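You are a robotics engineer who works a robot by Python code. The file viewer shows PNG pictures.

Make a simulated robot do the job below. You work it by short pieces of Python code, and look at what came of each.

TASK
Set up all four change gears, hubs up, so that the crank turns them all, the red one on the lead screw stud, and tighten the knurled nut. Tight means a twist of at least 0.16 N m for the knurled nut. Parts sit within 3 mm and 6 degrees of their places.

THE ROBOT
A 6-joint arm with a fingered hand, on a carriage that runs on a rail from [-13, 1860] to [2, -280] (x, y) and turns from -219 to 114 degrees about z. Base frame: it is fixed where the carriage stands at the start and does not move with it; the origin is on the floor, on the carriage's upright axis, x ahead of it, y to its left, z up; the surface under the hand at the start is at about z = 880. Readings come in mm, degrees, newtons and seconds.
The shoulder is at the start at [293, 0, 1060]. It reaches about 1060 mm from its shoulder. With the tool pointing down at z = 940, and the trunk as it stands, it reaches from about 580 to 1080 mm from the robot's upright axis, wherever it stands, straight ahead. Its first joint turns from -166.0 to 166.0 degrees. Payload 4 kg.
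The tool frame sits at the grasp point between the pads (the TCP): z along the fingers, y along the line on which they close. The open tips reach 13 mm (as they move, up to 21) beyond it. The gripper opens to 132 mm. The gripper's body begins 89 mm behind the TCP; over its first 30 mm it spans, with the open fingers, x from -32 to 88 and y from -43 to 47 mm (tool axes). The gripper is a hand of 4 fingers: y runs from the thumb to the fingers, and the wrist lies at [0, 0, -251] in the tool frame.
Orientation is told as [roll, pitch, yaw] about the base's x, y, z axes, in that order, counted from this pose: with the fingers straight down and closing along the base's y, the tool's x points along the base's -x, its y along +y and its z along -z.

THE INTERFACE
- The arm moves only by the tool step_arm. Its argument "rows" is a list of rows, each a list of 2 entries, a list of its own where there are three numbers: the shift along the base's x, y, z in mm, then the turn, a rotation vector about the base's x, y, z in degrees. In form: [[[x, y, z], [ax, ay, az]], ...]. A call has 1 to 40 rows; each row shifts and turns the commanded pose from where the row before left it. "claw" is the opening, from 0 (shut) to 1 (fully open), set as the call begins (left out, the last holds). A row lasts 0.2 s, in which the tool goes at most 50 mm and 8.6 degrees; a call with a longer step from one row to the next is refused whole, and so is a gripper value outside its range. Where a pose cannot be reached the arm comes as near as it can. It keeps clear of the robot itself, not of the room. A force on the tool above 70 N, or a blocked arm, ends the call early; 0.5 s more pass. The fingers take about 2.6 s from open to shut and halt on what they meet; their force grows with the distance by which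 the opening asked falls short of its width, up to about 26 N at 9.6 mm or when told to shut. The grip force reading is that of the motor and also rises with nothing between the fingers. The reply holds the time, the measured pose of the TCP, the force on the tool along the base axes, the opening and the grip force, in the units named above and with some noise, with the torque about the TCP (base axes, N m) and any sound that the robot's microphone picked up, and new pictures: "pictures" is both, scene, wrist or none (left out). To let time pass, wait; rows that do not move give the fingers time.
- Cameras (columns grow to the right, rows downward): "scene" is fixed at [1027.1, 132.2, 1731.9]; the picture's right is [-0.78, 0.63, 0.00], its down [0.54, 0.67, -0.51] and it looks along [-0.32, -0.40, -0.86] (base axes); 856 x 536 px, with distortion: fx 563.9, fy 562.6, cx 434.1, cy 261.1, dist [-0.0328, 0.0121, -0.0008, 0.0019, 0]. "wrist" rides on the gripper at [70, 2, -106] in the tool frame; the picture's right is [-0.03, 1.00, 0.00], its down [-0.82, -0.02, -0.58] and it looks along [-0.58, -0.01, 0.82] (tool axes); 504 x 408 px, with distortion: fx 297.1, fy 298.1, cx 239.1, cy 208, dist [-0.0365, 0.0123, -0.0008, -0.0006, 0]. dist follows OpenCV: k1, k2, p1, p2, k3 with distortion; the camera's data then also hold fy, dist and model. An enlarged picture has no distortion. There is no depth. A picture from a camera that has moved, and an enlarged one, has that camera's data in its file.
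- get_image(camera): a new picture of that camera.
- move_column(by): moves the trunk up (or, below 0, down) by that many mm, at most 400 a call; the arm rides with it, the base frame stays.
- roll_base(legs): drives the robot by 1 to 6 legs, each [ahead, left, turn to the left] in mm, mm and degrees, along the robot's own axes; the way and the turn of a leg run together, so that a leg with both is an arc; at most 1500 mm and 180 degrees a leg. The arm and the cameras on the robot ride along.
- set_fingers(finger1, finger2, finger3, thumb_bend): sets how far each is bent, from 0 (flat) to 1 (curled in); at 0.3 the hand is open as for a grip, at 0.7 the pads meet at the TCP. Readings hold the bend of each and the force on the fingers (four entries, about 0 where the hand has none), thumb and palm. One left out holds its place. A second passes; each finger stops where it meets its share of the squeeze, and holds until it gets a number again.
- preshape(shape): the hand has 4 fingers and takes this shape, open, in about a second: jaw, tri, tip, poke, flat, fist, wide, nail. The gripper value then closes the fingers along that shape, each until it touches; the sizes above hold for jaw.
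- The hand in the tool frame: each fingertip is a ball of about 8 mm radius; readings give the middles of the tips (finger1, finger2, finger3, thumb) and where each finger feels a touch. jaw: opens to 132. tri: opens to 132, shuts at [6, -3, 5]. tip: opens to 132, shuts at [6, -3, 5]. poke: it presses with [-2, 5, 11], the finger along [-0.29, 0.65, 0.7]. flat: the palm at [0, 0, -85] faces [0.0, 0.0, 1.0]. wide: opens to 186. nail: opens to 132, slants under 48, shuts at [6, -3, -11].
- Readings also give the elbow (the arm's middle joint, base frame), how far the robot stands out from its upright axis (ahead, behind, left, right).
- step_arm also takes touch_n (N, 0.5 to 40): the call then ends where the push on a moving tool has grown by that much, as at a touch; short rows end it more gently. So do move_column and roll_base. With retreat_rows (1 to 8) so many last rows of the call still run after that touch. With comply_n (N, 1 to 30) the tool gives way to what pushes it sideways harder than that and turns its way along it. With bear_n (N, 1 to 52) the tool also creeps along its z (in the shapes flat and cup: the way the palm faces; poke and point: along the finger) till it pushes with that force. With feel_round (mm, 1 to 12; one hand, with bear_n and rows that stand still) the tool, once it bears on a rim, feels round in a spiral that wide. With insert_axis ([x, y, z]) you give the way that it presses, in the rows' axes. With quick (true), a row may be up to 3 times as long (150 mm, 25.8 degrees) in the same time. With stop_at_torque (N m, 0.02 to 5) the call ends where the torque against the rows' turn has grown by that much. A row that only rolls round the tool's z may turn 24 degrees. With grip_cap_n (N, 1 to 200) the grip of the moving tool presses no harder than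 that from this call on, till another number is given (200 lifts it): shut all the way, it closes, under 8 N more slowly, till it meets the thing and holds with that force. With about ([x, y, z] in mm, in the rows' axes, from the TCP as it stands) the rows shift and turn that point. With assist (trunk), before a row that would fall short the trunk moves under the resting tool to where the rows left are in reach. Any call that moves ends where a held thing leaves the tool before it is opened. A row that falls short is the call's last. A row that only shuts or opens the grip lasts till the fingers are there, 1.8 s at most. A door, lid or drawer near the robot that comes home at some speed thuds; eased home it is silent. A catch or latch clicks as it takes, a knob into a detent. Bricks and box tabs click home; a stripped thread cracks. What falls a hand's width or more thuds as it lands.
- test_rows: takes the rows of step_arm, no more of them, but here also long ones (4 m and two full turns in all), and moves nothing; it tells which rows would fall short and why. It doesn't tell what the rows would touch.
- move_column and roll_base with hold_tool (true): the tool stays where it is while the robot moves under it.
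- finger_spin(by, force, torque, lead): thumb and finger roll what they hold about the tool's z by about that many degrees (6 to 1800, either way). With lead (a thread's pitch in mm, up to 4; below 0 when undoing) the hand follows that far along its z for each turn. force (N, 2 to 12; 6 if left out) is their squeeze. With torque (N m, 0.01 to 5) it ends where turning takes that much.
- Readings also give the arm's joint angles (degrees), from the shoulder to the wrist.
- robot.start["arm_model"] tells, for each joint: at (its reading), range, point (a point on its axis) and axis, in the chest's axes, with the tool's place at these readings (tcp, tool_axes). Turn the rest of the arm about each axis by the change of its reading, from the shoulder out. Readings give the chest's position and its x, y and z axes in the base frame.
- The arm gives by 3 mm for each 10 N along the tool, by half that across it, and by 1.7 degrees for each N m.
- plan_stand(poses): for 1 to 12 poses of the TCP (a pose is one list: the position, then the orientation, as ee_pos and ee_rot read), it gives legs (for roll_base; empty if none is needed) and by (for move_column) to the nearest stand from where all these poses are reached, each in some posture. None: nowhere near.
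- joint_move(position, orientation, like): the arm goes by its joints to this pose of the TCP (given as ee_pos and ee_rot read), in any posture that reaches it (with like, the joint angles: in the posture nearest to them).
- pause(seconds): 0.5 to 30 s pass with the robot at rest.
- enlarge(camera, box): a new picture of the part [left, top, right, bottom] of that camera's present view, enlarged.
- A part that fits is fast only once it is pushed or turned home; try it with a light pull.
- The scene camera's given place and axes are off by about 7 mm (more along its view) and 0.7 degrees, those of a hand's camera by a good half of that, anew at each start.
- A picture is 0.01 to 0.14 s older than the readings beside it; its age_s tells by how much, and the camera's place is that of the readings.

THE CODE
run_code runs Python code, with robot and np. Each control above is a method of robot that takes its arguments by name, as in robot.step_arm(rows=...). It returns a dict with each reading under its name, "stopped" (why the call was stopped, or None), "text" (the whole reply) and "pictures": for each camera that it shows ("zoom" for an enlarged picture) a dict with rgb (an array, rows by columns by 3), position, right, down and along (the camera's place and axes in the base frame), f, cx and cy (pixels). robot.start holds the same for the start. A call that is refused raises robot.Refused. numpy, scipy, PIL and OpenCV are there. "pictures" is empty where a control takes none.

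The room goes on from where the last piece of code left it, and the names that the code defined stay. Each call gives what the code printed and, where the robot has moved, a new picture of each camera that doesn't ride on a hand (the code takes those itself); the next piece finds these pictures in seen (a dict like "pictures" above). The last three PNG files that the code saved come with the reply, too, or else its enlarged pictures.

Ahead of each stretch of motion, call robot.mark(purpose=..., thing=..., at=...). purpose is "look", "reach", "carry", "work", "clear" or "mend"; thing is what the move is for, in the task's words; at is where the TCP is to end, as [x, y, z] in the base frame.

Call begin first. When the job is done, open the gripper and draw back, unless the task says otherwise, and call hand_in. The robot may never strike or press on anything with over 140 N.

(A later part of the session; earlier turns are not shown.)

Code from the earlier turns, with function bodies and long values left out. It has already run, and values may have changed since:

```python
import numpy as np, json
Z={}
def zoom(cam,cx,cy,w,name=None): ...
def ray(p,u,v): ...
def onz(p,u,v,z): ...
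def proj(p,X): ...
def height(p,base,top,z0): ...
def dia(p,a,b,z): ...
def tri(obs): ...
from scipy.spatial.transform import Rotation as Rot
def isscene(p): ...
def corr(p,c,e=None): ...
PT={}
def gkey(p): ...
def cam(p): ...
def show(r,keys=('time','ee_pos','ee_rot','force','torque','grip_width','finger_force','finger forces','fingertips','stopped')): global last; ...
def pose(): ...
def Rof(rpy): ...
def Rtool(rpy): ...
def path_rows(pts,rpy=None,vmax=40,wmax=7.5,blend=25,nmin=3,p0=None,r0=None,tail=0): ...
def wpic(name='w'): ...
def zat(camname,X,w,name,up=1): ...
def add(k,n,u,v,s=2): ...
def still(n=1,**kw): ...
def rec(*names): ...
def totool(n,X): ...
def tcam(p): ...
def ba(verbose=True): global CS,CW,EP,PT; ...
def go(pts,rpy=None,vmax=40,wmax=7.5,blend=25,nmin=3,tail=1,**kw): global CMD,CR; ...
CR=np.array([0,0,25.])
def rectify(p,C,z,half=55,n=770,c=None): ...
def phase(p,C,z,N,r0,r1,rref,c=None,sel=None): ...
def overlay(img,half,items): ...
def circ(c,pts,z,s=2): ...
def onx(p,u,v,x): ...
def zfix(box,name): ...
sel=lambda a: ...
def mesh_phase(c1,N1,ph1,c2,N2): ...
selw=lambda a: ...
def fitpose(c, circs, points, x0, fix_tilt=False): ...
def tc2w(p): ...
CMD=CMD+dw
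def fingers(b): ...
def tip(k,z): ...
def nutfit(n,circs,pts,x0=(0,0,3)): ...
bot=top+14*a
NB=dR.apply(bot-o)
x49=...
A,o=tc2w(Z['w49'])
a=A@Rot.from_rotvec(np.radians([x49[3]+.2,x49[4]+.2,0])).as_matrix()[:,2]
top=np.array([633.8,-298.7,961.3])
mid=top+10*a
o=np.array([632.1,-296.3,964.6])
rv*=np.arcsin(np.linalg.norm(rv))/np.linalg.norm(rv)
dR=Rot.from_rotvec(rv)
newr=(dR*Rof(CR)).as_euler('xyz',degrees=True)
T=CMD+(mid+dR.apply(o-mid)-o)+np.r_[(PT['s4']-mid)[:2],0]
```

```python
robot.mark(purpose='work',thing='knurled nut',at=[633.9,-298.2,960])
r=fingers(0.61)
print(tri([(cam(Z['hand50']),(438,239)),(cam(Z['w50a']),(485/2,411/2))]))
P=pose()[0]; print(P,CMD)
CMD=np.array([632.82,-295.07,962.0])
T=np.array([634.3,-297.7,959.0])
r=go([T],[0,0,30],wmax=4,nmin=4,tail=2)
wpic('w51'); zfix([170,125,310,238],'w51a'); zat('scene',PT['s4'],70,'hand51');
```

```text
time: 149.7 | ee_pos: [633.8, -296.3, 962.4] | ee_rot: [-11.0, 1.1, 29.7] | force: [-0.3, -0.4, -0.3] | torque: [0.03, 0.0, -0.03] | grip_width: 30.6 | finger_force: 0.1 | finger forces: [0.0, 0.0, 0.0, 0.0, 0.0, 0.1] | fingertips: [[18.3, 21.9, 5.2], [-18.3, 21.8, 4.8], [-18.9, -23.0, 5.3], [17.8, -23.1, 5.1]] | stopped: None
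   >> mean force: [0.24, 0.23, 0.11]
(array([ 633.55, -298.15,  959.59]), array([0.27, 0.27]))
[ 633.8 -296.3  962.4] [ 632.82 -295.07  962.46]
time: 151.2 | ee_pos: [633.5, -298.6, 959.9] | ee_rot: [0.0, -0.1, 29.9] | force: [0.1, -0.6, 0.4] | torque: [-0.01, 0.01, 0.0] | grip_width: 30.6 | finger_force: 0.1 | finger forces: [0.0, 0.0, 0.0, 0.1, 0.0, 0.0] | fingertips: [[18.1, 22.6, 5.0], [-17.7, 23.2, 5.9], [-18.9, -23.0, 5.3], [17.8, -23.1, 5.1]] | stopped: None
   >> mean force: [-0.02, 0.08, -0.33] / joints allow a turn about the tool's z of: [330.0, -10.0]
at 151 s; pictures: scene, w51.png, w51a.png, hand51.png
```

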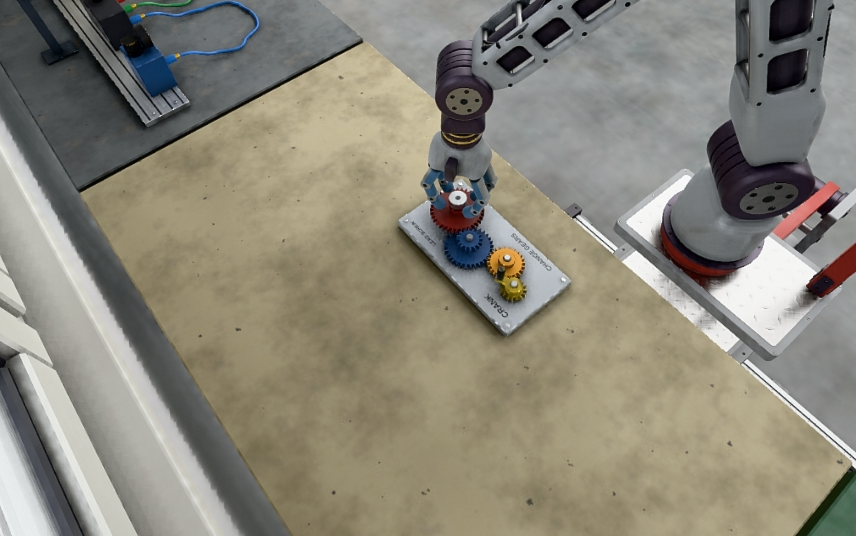

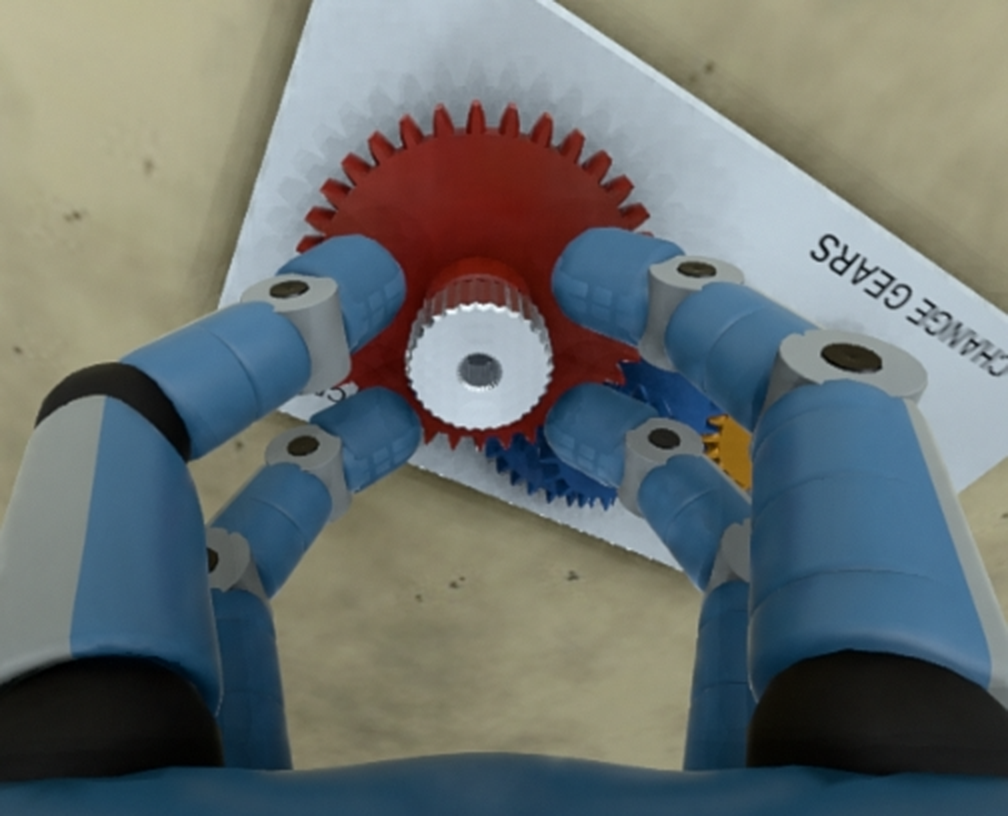

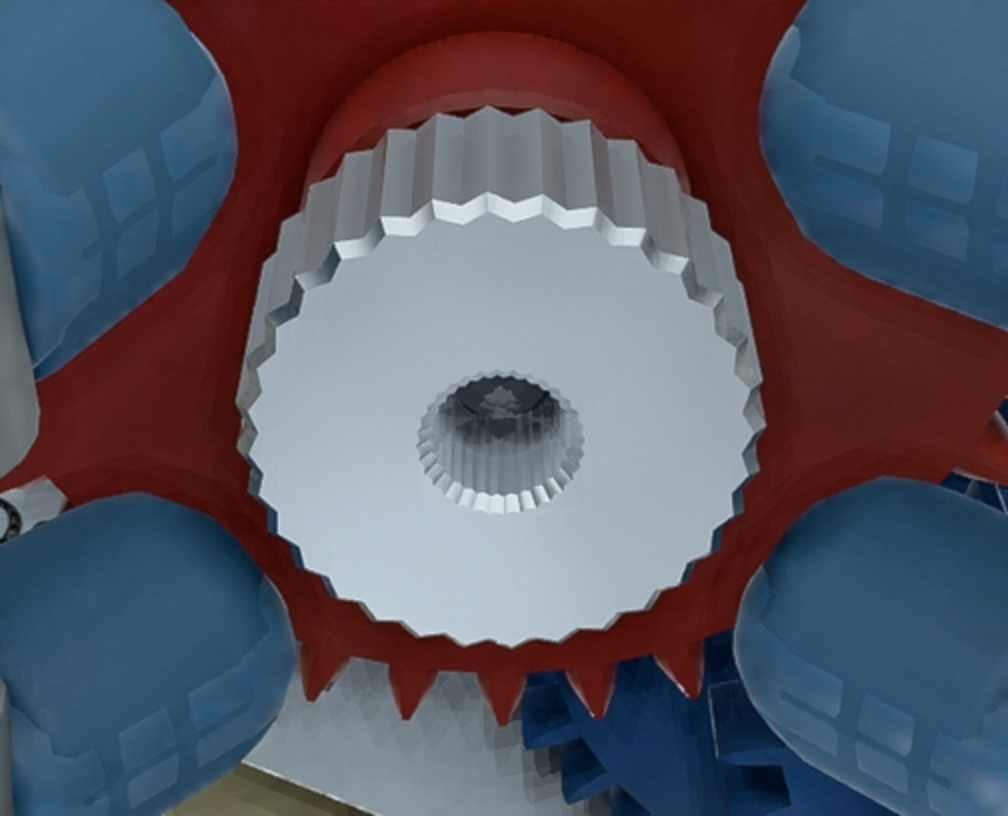

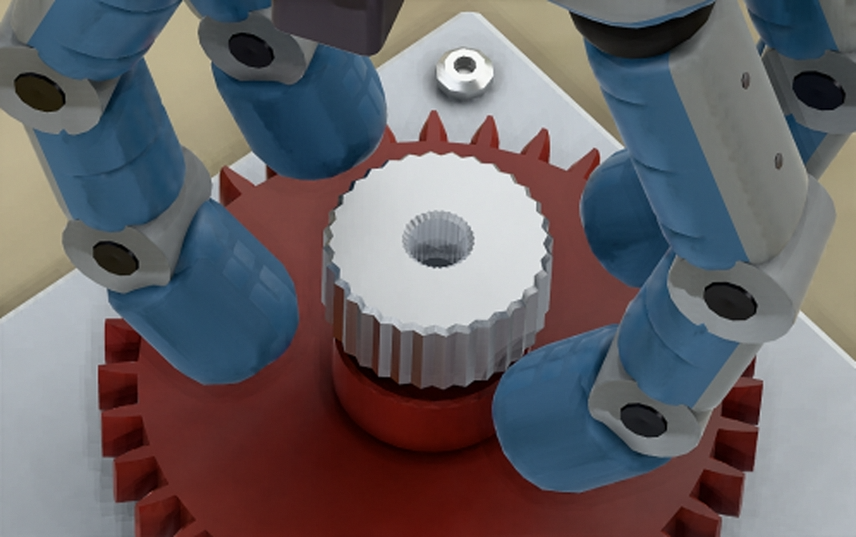

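```python
x44=nutfit('w44a',[(5.05,0,[(425,427),(592,426),(508,354),(510,498)]),(16,.7,[(246,396),(772,404),(480,631),(526,632)])],[(tip(0,.7),(489,177)),(tip(1,.7),(541,178)),(tip(-1,.7),(437,183)),(tip(0,13.3),(492,96)),(tip(1,13.3),(541,96))])
x51=nutfit('w51a',[(5.05,0,[(416,442),(585,441),(499,370),(502,514)]),(16,.7,[(235,403),(236,447),(766,425),(512,647),(465,644),(558,642)])],[(tip(0,.7),(489,192)),(tip(1,.7),(543,194)),(tip(-1,.7),(434,201)),(tip(0,13.3),(489,106)),(tip(1,13.3),(541,109)),(tip(-1,13.3),(438,113))])
print(last['joint angles'])
def nutz(name,u,v):
    c=cam(Z[name]); zs=np.arange(945,965,.02); P=np.c_[np.tile(PT['s4'][:2],(len(zs),1)),zs]; e=np.linalg.norm(proj(c,P)-(u,v),axis=1); return round(zs[e.argmin()],2),round(e.min(),1)
print(nutz('hand51',438,239), 'hub top', nutz('sthr',434,292))
```

```text
w44a [-0.33 -0.04  3.06 -0.72 -0.58 -2.77] 1.3588355427173724
w51a [-0.45 -0.56  1.36 -0.19  0.46 -0.97] 1.3091807785223075
[41.3, 16.9, 0.0, 118.8, 0.2, 44.2, -161.3]
(np.float64(959.86), np.float64(0.4)) hub top (np.float64(945.0), np.float64(26.7))
at 151 s; pictures: none, as the robot has not moved
```

```python
d=Rtool(CR)@np.array([-.1,-.5,0]); d[2]=-1.2
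robot.mark(purpose='work',thing='knurled nut',at=list(CMD+d))
r=go([CMD+d],nmin=1,tail=0)
r=fingers(0.682)
def roll(deg,step=24,**kw):
    n=int(np.ceil(abs(deg)/step-1e-6))+1
    w=np.ones(n); w[0]=w[-1]=.5; w=w/w.sum()*deg
    r=show(robot.step_arm(rows=[[[0,0,0],[0,0,float(a)]] for a in w],**kw)); print('j7',r['joint angles'][-1]); return r
r=roll(-324,step=22,bear_n=2,stop_at_torque=0.15)
wpic('w52'); zfix([170,125,310,238],'w52a'); zat('scene',PT['s4'],70,'hand52');
```

```text
time: 151.8 | ee_pos: [633.1, -297.8, 959.0] | ee_rot: [0.0, -0.1, 29.9] | force: [0.7, 0.5, -0.2] | torque: [-0.03, -0.01, -0.01] | grip_width: 30.6 | finger_force: 0.1 | finger forces: [0.0, 0.0, 0.1, 0.0, 0.0, 0.1] | fingertips: [[18.1, 22.6, 5.0], [-17.7, 23.2, 5.9], [-18.9, -23.0, 5.3], [17.8, -23.1, 5.1]] | stopped: None
   >> joints allow a turn about the tool's z of: [330.0, -10.0]
time: 153.0 | ee_pos: [633.4, -297.8, 958.6] | ee_rot: [0.0, -0.1, 29.9] | force: [-1.0, -2.1, 0.9] | torque: [0.02, 0.0, -0.04] | grip_width: 8.1 | finger_force: 7.2 | finger forces: [2.9, 3.0, 3.1, 0.0, 6.2, 0.1] | fingertips: [[17.3, 12.5, 5.1], [-17.5, 10.9, 5.6], [-17.8, -11.5, 5.2], [17.2, -11.2, 4.8]] | stopped: None
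   >> mean force: [-0.47, -1.1, -0.02] / touch: [[13.2, 7.7, 5.6], [-13.3, 7.4, 5.3], [-13.4, -8.2, 4.7], [12.8, -9.4, 5.1]]
time: 157.3 | ee_pos: [634.3, -297.4, 954.0] | ee_rot: [-0.1, 0.3, 65.6] | force: [-3.1, -1.3, 2.0] | torque: [-0.01, 0.03, 0.02] | grip_width: 7.8 | finger_force: 6.7 | finger forces: [5.5, 2.5, 3.0, 0.0, 2.1, 0.0] | fingertips: [[18.7, 11.4, 5.5], [-17.5, 10.9, 5.6], [-17.8, -11.5, 5.2], [18.9, -12.4, 5.7]] | stopped: None
   >> touch: [[13.4, 8.6, 6.1], [-13.3, 7.2, 4.8], [-13.0, -8.4, 5.6], [13.5, -7.8, 6.2]] / joints allow a turn about the tool's z of: [10.0, -330.0]
j7 163.4
at 157 s; pictures: scene, w52.png, w52a.png, hand52.png
```

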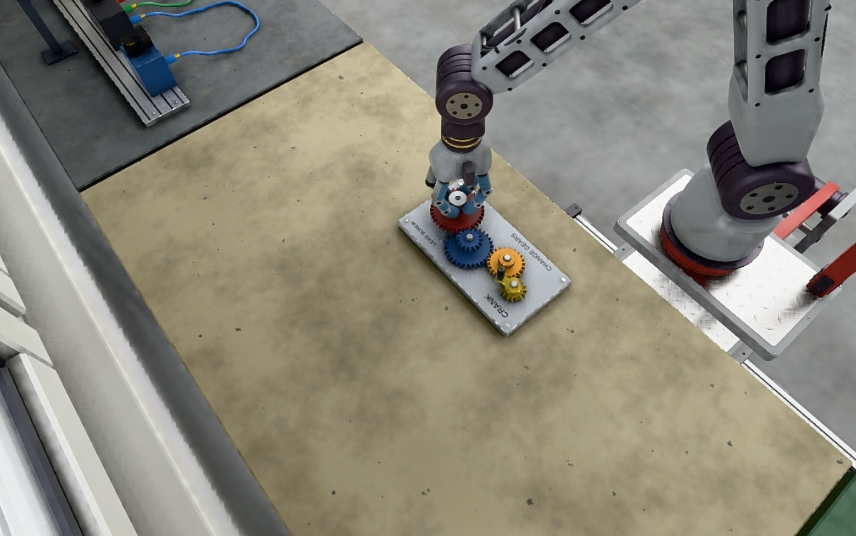

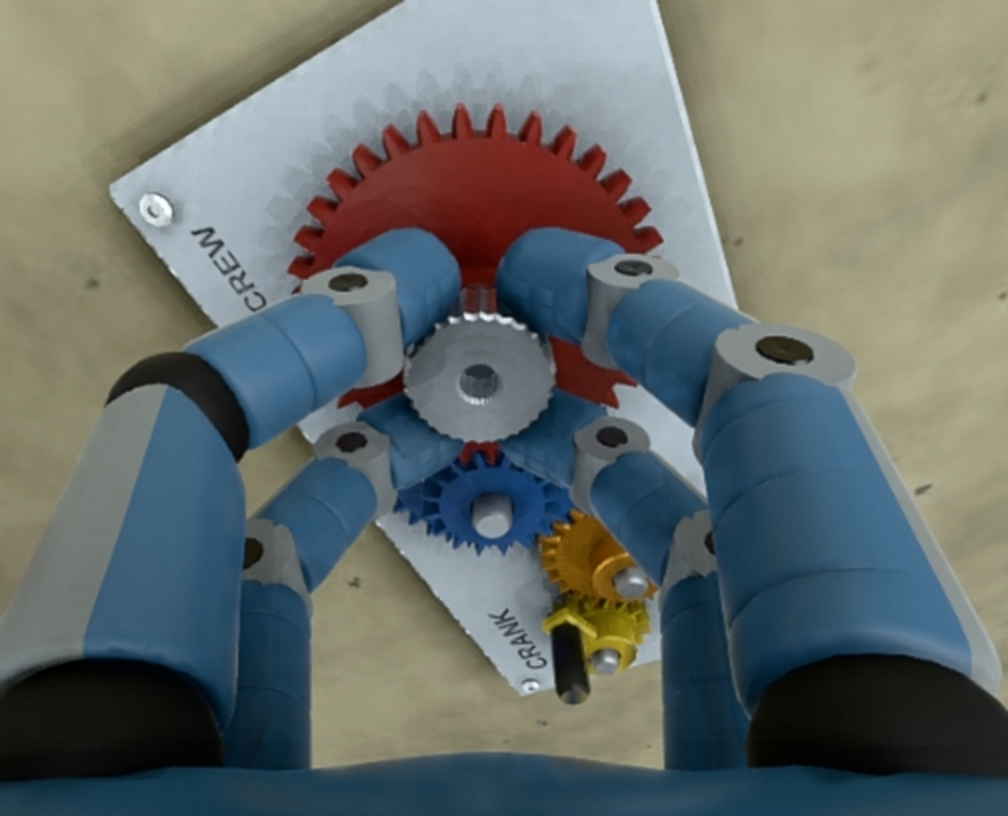

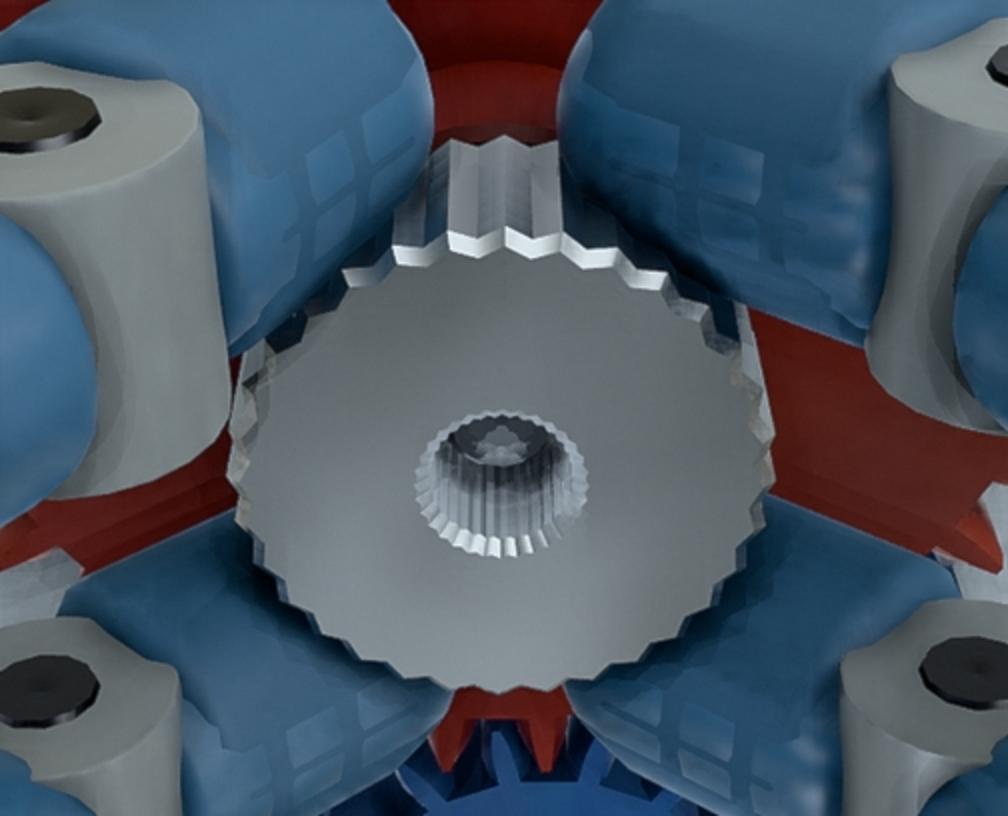

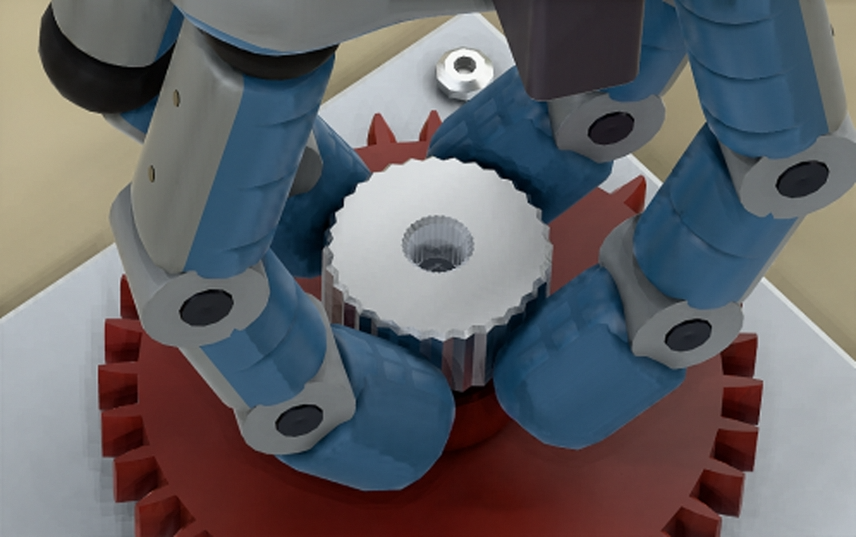

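```python
print(nutz('hand52',437.5,243.5))
def stroke(back,dz,dxy=(0,0),b=0.682,tq=0.1,step=22,deg=324):
    fingers(0.63)
    n=int(np.ceil((back-16)/24)); 
    rows=[[[dxy[0],dxy[1],dz],[0,0,8.]]]+[[[0,0,0],[0,0,(back-16)/n]]]*n+[[[0,0,0],[0,0,8.]]]
    r=show(robot.step_arm(rows=rows),keys=('time','ee_pos','ee_rot','force','stopped')); print('j7',r['joint angles'][-1])
    fingers(b)
    return roll(-deg,step=step,stop_at_torque=tq)
r=stroke(324,2.7,(-.4,-.25))
zfix([170,125,310,238],'w53a'); zat('scene',PT['s4'],70,'hand53');
```

```text
(np.float64(958.84), np.float64(0.7))
time: 158.3 | ee_pos: [634.2, -298.3, 954.5] | ee_rot: [0.0, 0.2, 65.9] | force: [-0.7, -0.4, -0.4] | torque: [0.0, 0.02, -0.01] | grip_width: 25.1 | finger_force: 0.1 | finger forces: [0.0, 0.1, 0.1, 0.0, 0.0, 0.1] | fingertips: [[18.0, 20.1, 5.2], [-17.6, 19.1, 5.7], [-17.6, -19.7, 4.5], [18.7, -21.2, 5.0]] | stopped: None
   >> mean force: [-0.62, -0.65, 0.29]
time: 161.8 | ee_pos: [634.2, -297.8, 956.2] | ee_rot: [0.0, 0.3, 30.0] | force: [0.1, 0.1, 1.0] | stopped: None
   >> joints allow a turn about the tool's z of: [330.0, -10.0]
j7 -160.6
time: 163.0 | ee_pos: [634.1, -298.2, 955.9] | ee_rot: [-0.1, 0.3, 29.7] | force: [-0.7, -1.3, -0.1] | torque: [-0.01, -0.06, 0.01] | grip_width: 6.9 | finger_force: 9.0 | finger forces: [4.6, 3.6, 6.1, 0.0, 4.3, 0.1] | fingertips: [[18.2, 11.3, 4.7], [-17.7, 12.1, 5.3], [-17.4, -11.3, 6.6], [18.5, -10.9, 5.3]] | stopped: None
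   >> mean force: [-0.09, -0.71, 0.1] / touch: [[13.3, 9.1, 5.7], [-13.2, 8.2, 6.4], [-13.3, -8.6, 5.5], [14.0, -6.8, 4.3]]
time: 166.6 | ee_pos: [633.7, -298.1, 955.8] | ee_rot: [-0.3, -0.1, 65.7] | force: [-1.3, 0.7, -0.1] | torque: [0.02, 0.03, 0.04] | grip_width: 6.8 | finger_force: 7.2 | finger forces: [4.1, 3.5, 3.5, 0.1, 3.6, 0.0] | fingertips: [[18.0, 10.3, 6.7], [-18.5, 12.1, 5.5], [-18.3, -11.8, 5.9], [18.9, -11.1, 4.0]] | stopped: None
   >> touch: [[14.3, 6.6, 6.2], [-13.3, 8.6, 4.9], [-13.6, -7.8, 5.3], [13.5, -8.9, 4.6]] / joints allow a turn about the tool's z of: [10.0, -330.0]
j7 162.8
at 167 s; pictures: scene, w53a.png, hand53.png
```

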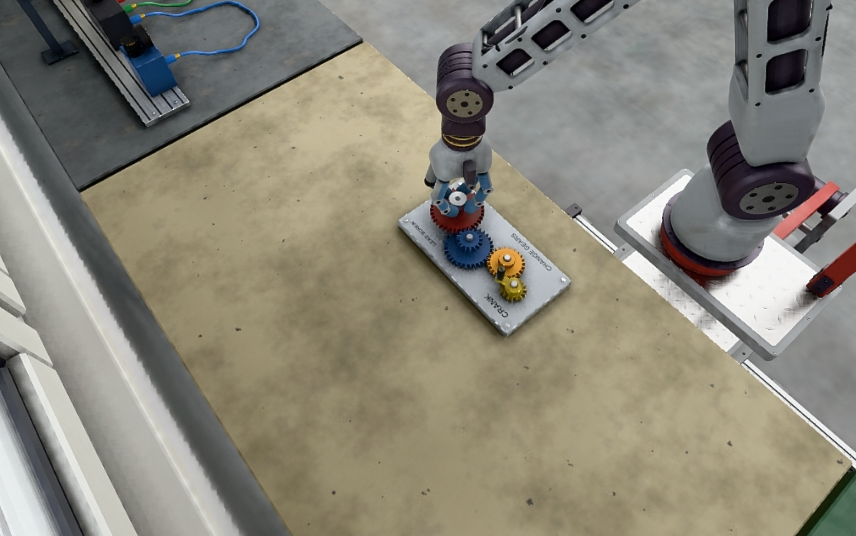

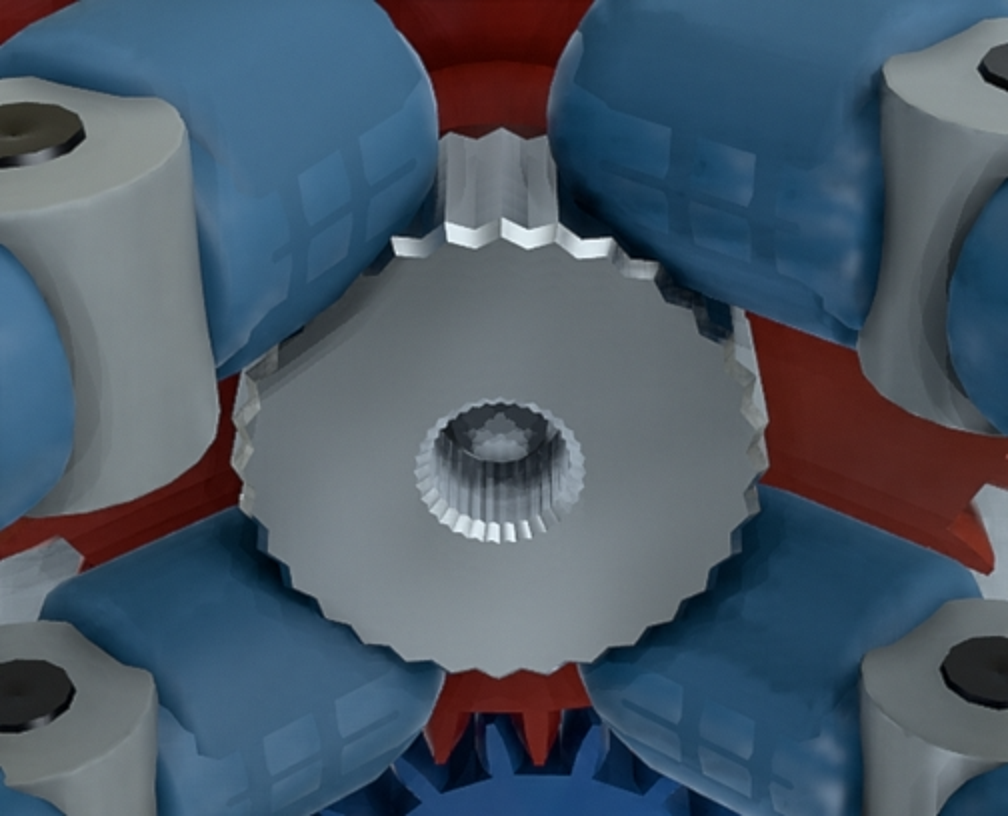

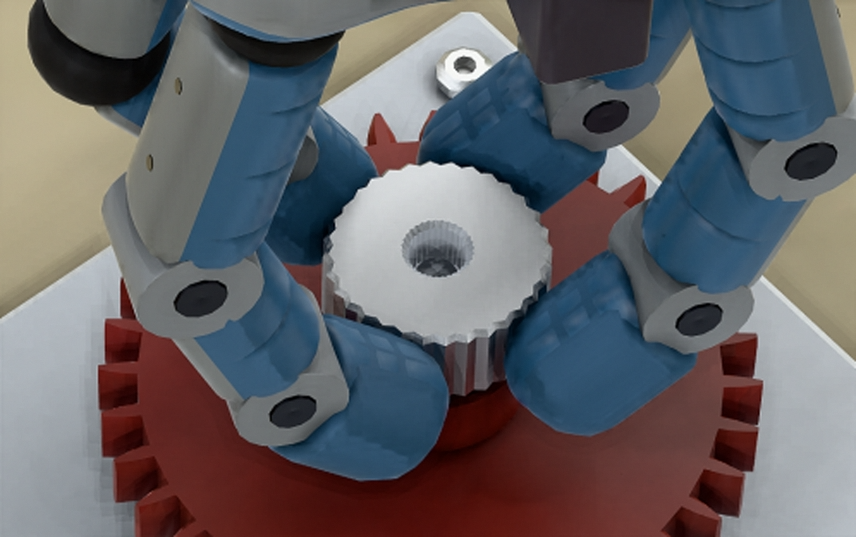

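```python
print(nutz('hand53',437.5,248.5))
for i in range(3):
    r=stroke(324,-1.1)
    zat('scene',PT['s4'],70,f'hand5{4+i}')
    if r['stopped']: break
zfix([170,125,310,238],'w57a');
```

```text
(np.float64(957.68), np.float64(0.4))
time: 167.7 | ee_pos: [634.4, -298.1, 956.3] | ee_rot: [-0.3, -0.1, 65.9] | force: [0.7, -0.1, -0.7] | torque: [0.03, -0.01, 0.0] | grip_width: 24.4 | finger_force: 0.1 | finger forces: [0.0, 0.0, 0.0, 0.1, 0.1, 0.1] | fingertips: [[18.5, 20.8, 4.7], [-18.3, 19.6, 4.9], [-17.9, -19.9, 4.2], [19.2, -19.9, 4.8]] | stopped: None
   >> mean force: [-0.72, 0.0, 0.09]
time: 171.2 | ee_pos: [633.8, -297.2, 954.7] | ee_rot: [0.0, 0.0, 29.9] | force: [-0.5, -0.3, 0.8] | stopped: None
   >> joints allow a turn about the tool's z of: [330.0, -10.0]
j7 -161.1
time: 172.4 | ee_pos: [633.3, -297.3, 954.6] | ee_rot: [0.0, 0.0, 29.8] | force: [-2.2, -2.0, 0.9] | torque: [0.0, 0.04, -0.02] | grip_width: 7.1 | finger_force: 8.6 | finger forces: [4.2, 3.5, 2.9, 0.0, 5.0, 0.1] | fingertips: [[17.6, 11.5, 5.7], [-18.1, 10.6, 5.1], [-18.0, -11.1, 6.4], [18.7, -11.4, 5.3]] | stopped: None
   >> mean force: [-1.05, -0.93, 0.25] / touch: [[13.2, 8.0, 5.6], [-12.3, 7.6, 5.4], [-12.9, -8.2, 5.8], [12.8, -9.3, 5.4]]
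time: 176.1 | ee_pos: [635.4, -299.4, 955.0] | ee_rot: [0.0, 0.0, 65.9] | force: [2.6, -0.1, 0.5] | torque: [0.01, -0.03, 0.04] | grip_width: 10.3 | finger_force: 7.1 | finger forces: [2.8, 1.4, 5.8, 0.0, 3.6, 0.1] | fingertips: [[18.6, 12.3, 5.3], [-17.9, 12.5, 4.6], [-18.0, -11.1, 6.4], [17.3, -13.2, 7.4]] | stopped: None
   >> touch: [[13.0, 9.4, 4.6], [-13.0, 8.5, 4.5], [-13.4, -8.4, 6.1], [11.7, -8.3, 7.5]] / joints allow a turn about the tool's z of: [10.0, -330.0]
j7 162.9
time: 177.3 | ee_pos: [635.3, -299.4, 954.9] | ee_rot: [0.0, 0.0, 65.8] | force: [-0.1, 0.5, -0.1] | torque: [0.0, -0.01, 0.0] | grip_width: 24.8 | finger_force: 0.0 | finger forces: [0.0, 0.0, 0.1, 0.1, 0.0, 0.1] | fingertips: [[18.0, 20.2, 5.3], [-17.7, 19.8, 4.9], [-17.9, -20.5, 6.1], [18.4, -20.4, 4.7]] | stopped: None
   >> mean force: [0.03, -0.08, -0.18]
time: 180.7 | ee_pos: [634.6, -299.5, 953.2] | ee_rot: [0.0, -0.1, 29.9] | force: [0.1, -0.3, -0.1] | stopped: None
   >> joints allow a turn about the tool's z of: [330.0, -10.0]
j7 -161.1
time: 181.9 | ee_pos: [634.5, -299.5, 953.2] | ee_rot: [0.0, -0.1, 29.6] | force: [-0.5, -0.1, 0.4] | torque: [0.04, -0.01, 0.02] | grip_width: 7.6 | finger_force: 8.7 | finger forces: [4.8, 4.0, 4.6, 0.0, 3.5, 0.0] | fingertips: [[17.7, 11.0, 5.0], [-18.1, 10.9, 6.0], [-18.3, -12.0, 5.5], [18.7, -10.8, 4.4]] | stopped: None
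   >> mean force: [-0.24, -0.42, 0.2] / touch: [[12.3, 8.6, 5.4], [-13.4, 8.1, 6.0], [-13.2, -9.6, 6.1], [14.0, -6.9, 4.9]]
time: 185.6 | ee_pos: [634.6, -299.6, 953.2] | ee_rot: [-0.3, 0.1, 65.8] | force: [-0.8, 0.3, 2.6] | torque: [0.04, -0.03, 0.06] | grip_width: 8.9 | finger_force: 4.1 | finger forces: [2.7, 2.1, 2.1, 0.0, 1.2, 0.0] | fingertips: [[17.7, 12.1, 6.6], [-18.3, 11.5, 6.5], [-17.5, -11.7, 6.7], [18.8, -11.8, 6.1]] | stopped: None
   >> touch: [[13.3, 8.9, 6.0], [-12.6, 8.4, 5.6], [-12.7, -8.5, 5.9], [13.3, -8.3, 6.0]] / joints allow a turn about the tool's z of: [10.0, -330.0]
j7 163.0
time: 186.7 | ee_pos: [634.3, -298.7, 953.8] | ee_rot: [-0.1, 0.0, 66.0] | force: [0.3, 0.2, -0.3] | torque: [-0.02, 0.01, 0.01] | grip_width: 25.1 | finger_force: 0.0 | finger forces: [0.0, 0.0, 0.0, 0.0, 0.0, 0.1] | fingertips: [[18.1, 20.3, 6.6], [-18.2, 18.8, 4.2], [-17.6, -19.7, 6.2], [18.8, -19.8, 4.5]] | stopped: None
   >> mean force: [-0.28, 0.1, 0.6]
time: 190.1 | ee_pos: [634.6, -298.9, 953.5] | ee_rot: [0.0, 0.1, 29.9] | force: [-0.6, -0.1, -0.3] | stopped: None
   >> joints allow a turn about the tool's z of: [330.0, -10.0]
j7 -161.1
time: 191.4 | ee_pos: [633.9, -298.8, 953.5] | ee_rot: [-0.1, 0.1, 29.6] | force: [-1.7, 0.5, -0.2] | torque: [0.05, -0.03, 0.01] | grip_width: 6.9 | finger_force: 8.4 | finger forces: [4.9, 3.6, 4.4, 0.1, 3.8, 0.0] | fingertips: [[17.6, 11.0, 5.4], [-17.3, 10.9, 4.6], [-17.7, -10.4, 6.5], [18.8, -11.5, 3.8]] | stopped: None
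   >> mean force: [-0.94, 0.09, 0.07] / touch: [[13.5, 9.0, 4.7], [-14.1, 8.0, 4.7], [-12.9, -9.2, 7.0], [14.0, -6.8, 3.9]]
time: 194.3 | ee_pos: [633.8, -299.5, 953.6] | ee_rot: [-0.2, -0.1, 172.4] | force: [-1.0, -1.6, -0.2] | torque: [-0.03, -0.01, -0.05] | grip_width: 8.0 | finger_force: 7.1 | finger forces: [1.0, 7.5, 0.3, 0.1, 5.5, 0.1] | fingertips: [[17.8, 13.0, 5.8], [-17.9, 8.8, 5.8], [-18.9, -15.1, 6.6], [19.3, -9.3, 4.6]] | stopped: stopped in row 13: the torque grew by the amount asked; the commanded pose is now the measured one
   >> touch: [[13.4, 9.8, 5.8], [-13.5, 5.9, 6.3], -, [15.2, -6.9, 3.5]] / joints allow a turn about the tool's z of: [110.0, -220.0] / stopped in row 13: the torque grew by the amount asked; the commanded pose is now the measured one
j7 56.0
at 194 s; pictures: scene, hand55.png, hand56.png, w57a.png
```

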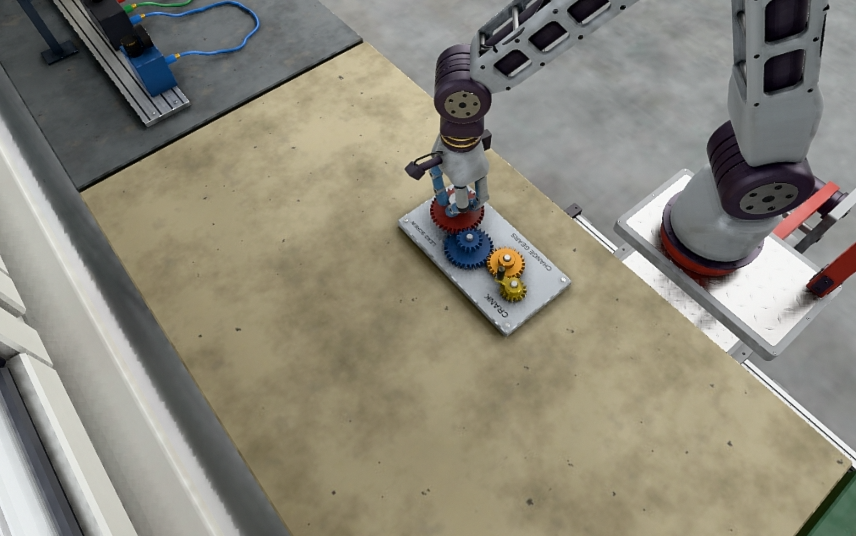

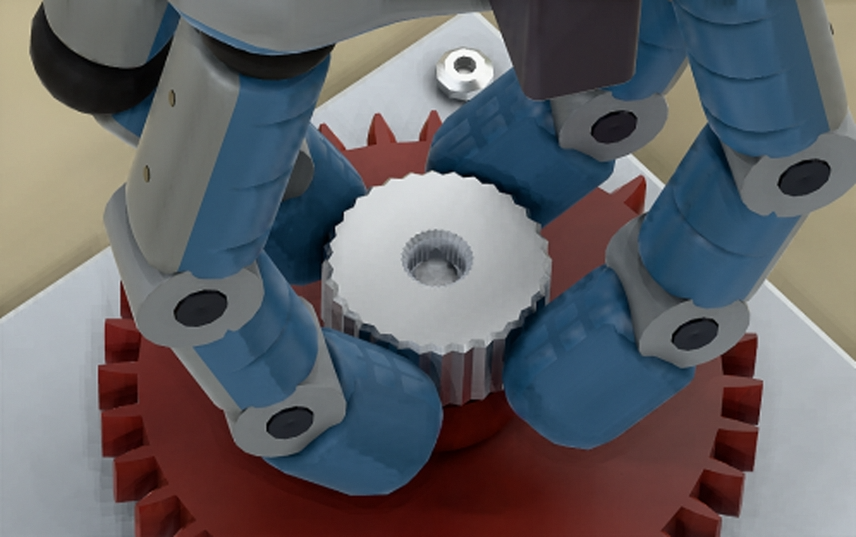

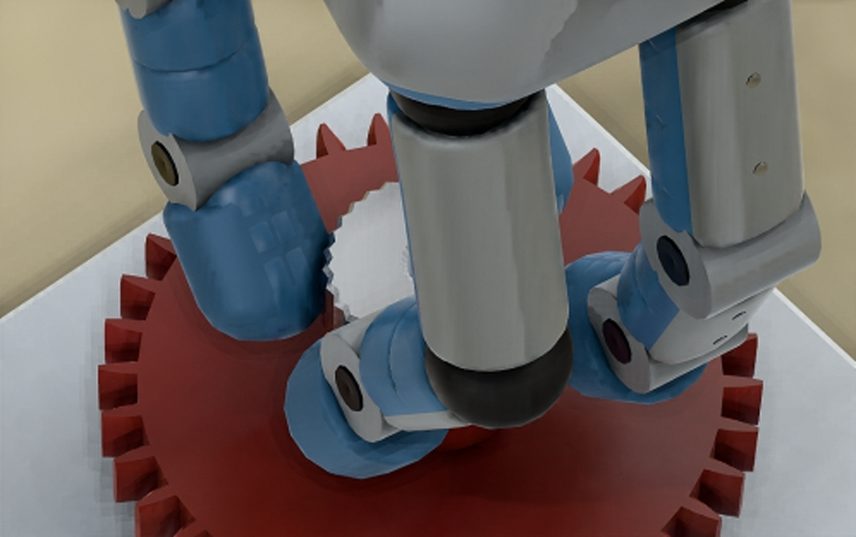

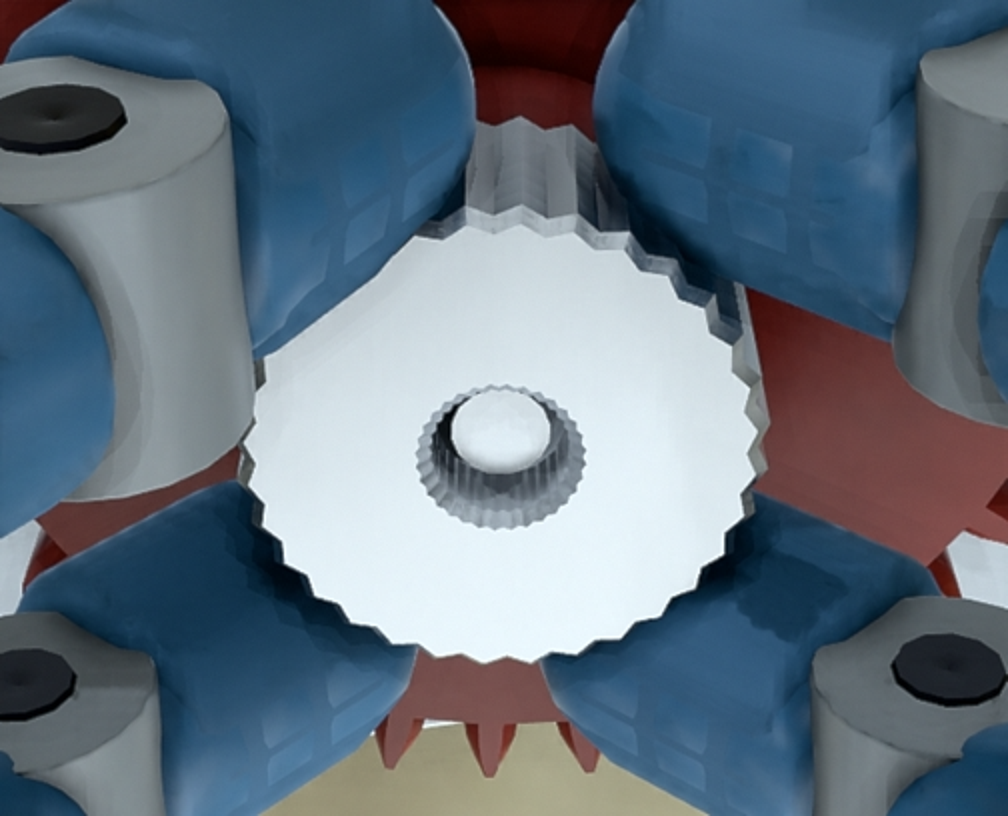

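```python
print(nutz('hand55',437,258))
r=fingers(0.705); print(r['bend'])
zfix([170,125,310,238],'w58a');
```

```text
(np.float64(955.5), np.float64(0.4))
time: 195.6 | ee_pos: [635.5, -302.0, 955.0] | ee_rot: [-0.2, 0.1, 172.1] | force: [2.9, -9.6, 2.9] | torque: [0.04, 0.02, -0.22] | grip_width: 0.2 | finger_force: 28.8 | finger forces: [0.0, 7.1, 17.3, 0.0, 32.3, 0.0] | fingertips: [[18.7, 7.8, 5.1], [-18.4, 10.2, 7.1], [-18.4, -15.0, 8.4], [20.0, -2.1, 2.2]] | stopped: None
   >> mean force: [1.48, -1.29, 1.58] / touch: [-, [-13.6, 5.9, 7.7], [-13.6, -12.4, 8.1], [14.8, -8.6, 1.3]]
[0.7, 0.68, 0.65, 0.73]
at 196 s; pictures: scene, w58a.png
```

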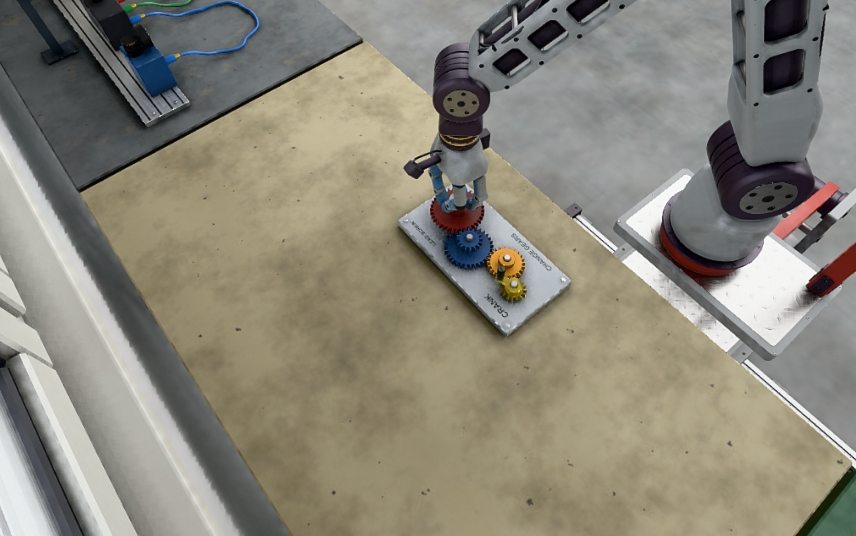

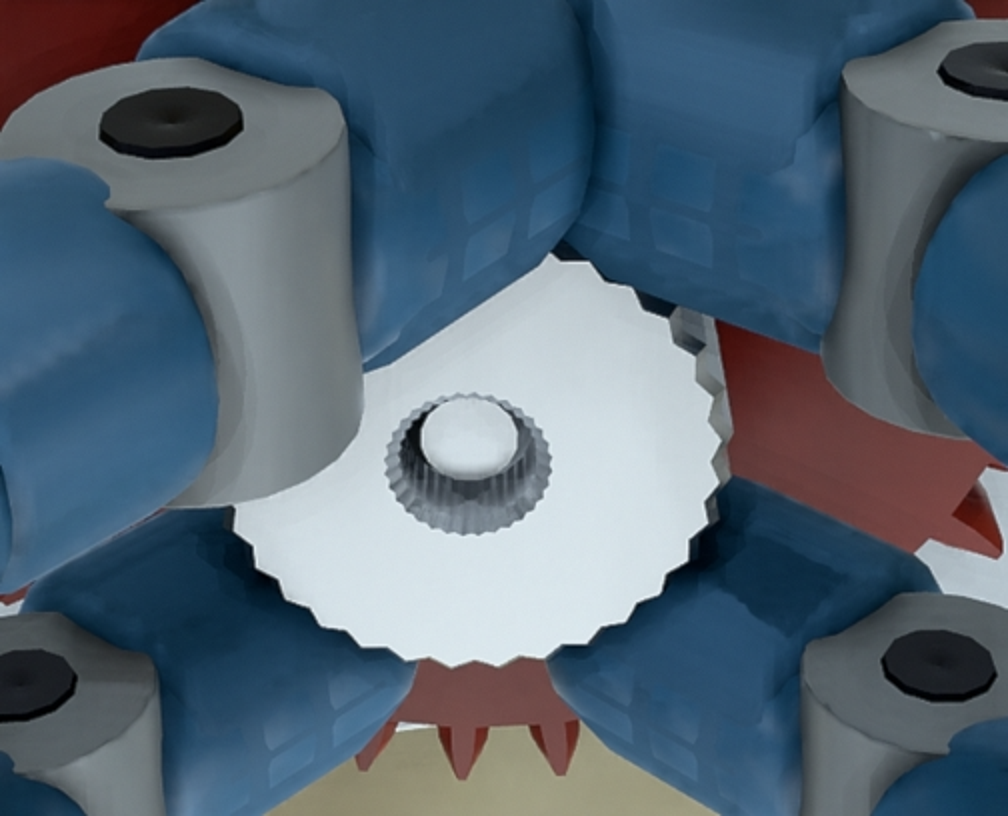

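```python
r=fingers(0.63)
wpic('w59'); zfix([170,125,310,238],'w59a');
```

```text
time: 196.7 | ee_pos: [633.6, -297.4, 953.4] | ee_rot: [-0.3, 0.0, 172.3] | force: [-0.2, -0.4, -0.5] | torque: [0.01, 0.0, 0.02] | grip_width: 26.1 | finger_force: 0.1 | finger forces: [0.0, 0.1, 0.0, 0.1, 0.0, 0.0] | fingertips: [[17.7, 20.6, 5.7], [-17.6, 18.7, 5.6], [-18.3, -19.3, 5.3], [18.9, -20.2, 4.5]] | stopped: None
   >> mean force: [1.27, -4.28, 0.98]
at 197 s; pictures: scene, w59.png, w59a.png
```

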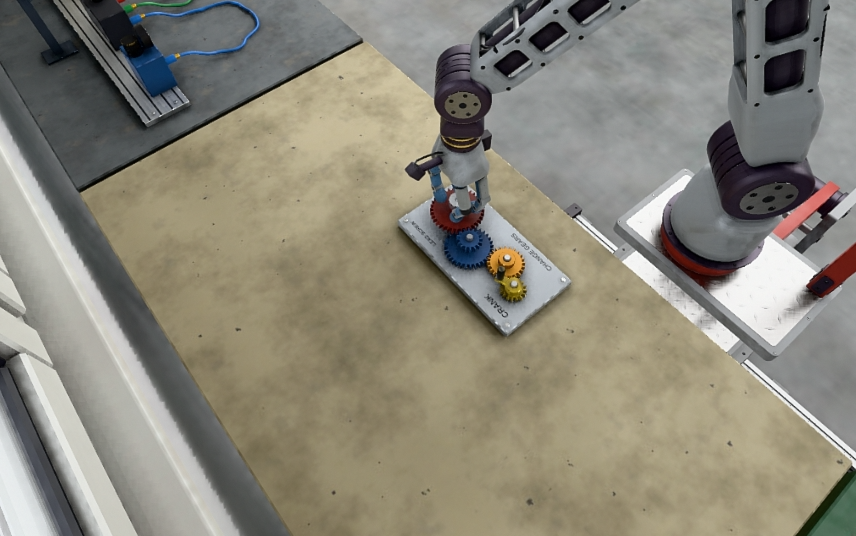

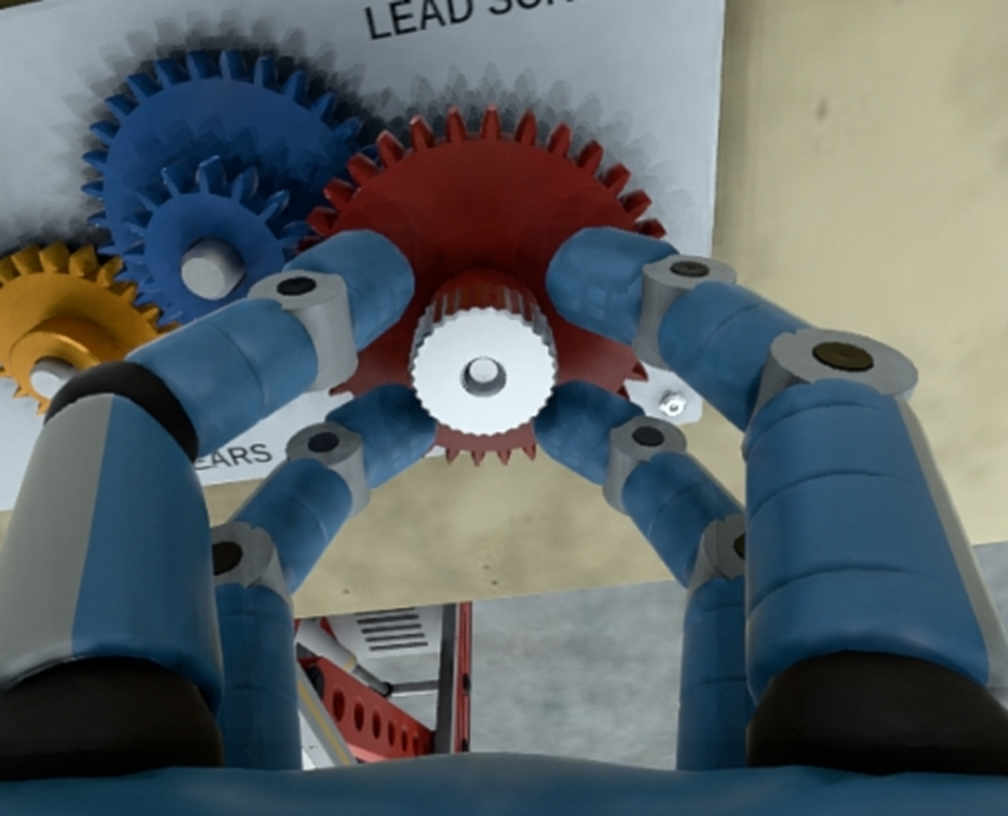

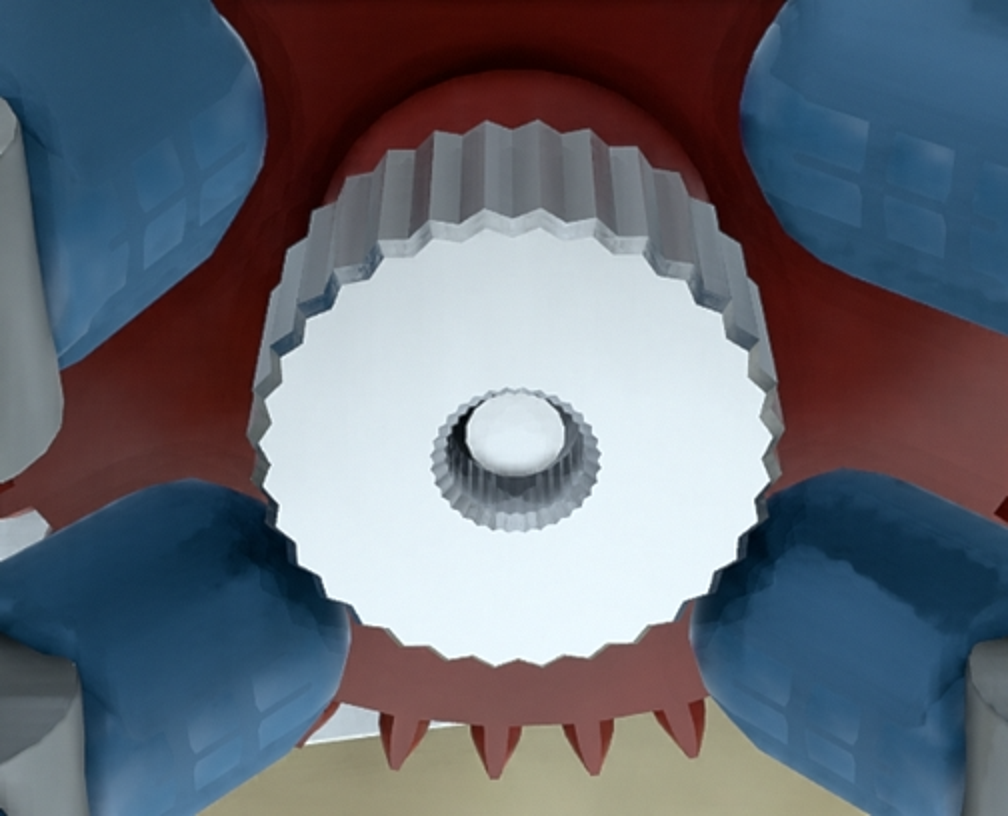

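```python
x59=nutfit('w59a',[(5.05,0,[(431,460),(601,458),(515,387),(518,532)]),(16,.7,[(247,433),(782,428),(498,667),(543,666)])],[(tip(0,.7),(485,209)),(tip(1,.7),(541,207)),(tip(-1,.7),(430,219)),(tip(0,13.3),(486,120)),(tip(1,13.3),(537,119))])
d=Rtool(last['ee_rot'])@np.array([x59[0]+.35,x59[1]+0.0,0]); d[2]=0; print(d)
if np.linalg.norm(d)>.5: r=show(robot.step_arm(rows=[[list(d),[0,0,0]]]))
r=fingers(0.686)
zfix([170,125,310,238],'w60a');
```

```text
w59a [-0.48  0.33 -0.65 -0.03 -0.04 -4.85] 0.6871082193568956
[-0.17 -0.31  0.  ]
time: 197.9 | ee_pos: [633.7, -297.8, 953.4] | ee_rot: [-0.3, 0.0, 172.4] | force: [1.1, 0.0, -0.5] | torque: [0.02, 0.03, -0.01] | grip_width: 7.4 | finger_force: 8.4 | finger forces: [4.2, 4.0, 4.2, 0.0, 3.9, 0.0] | fingertips: [[18.5, 10.8, 4.1], [-17.7, 12.0, 6.0], [-17.6, -10.8, 6.2], [17.9, -10.7, 5.9]] | stopped: None
   >> mean force: [0.07, 0.04, 0.22] / touch: [[12.5, 8.7, 5.3], [-14.3, 7.6, 5.4], [-13.5, -9.6, 6.3], [13.0, -7.1, 5.9]]
at 198 s; pictures: scene, w60a.png
```

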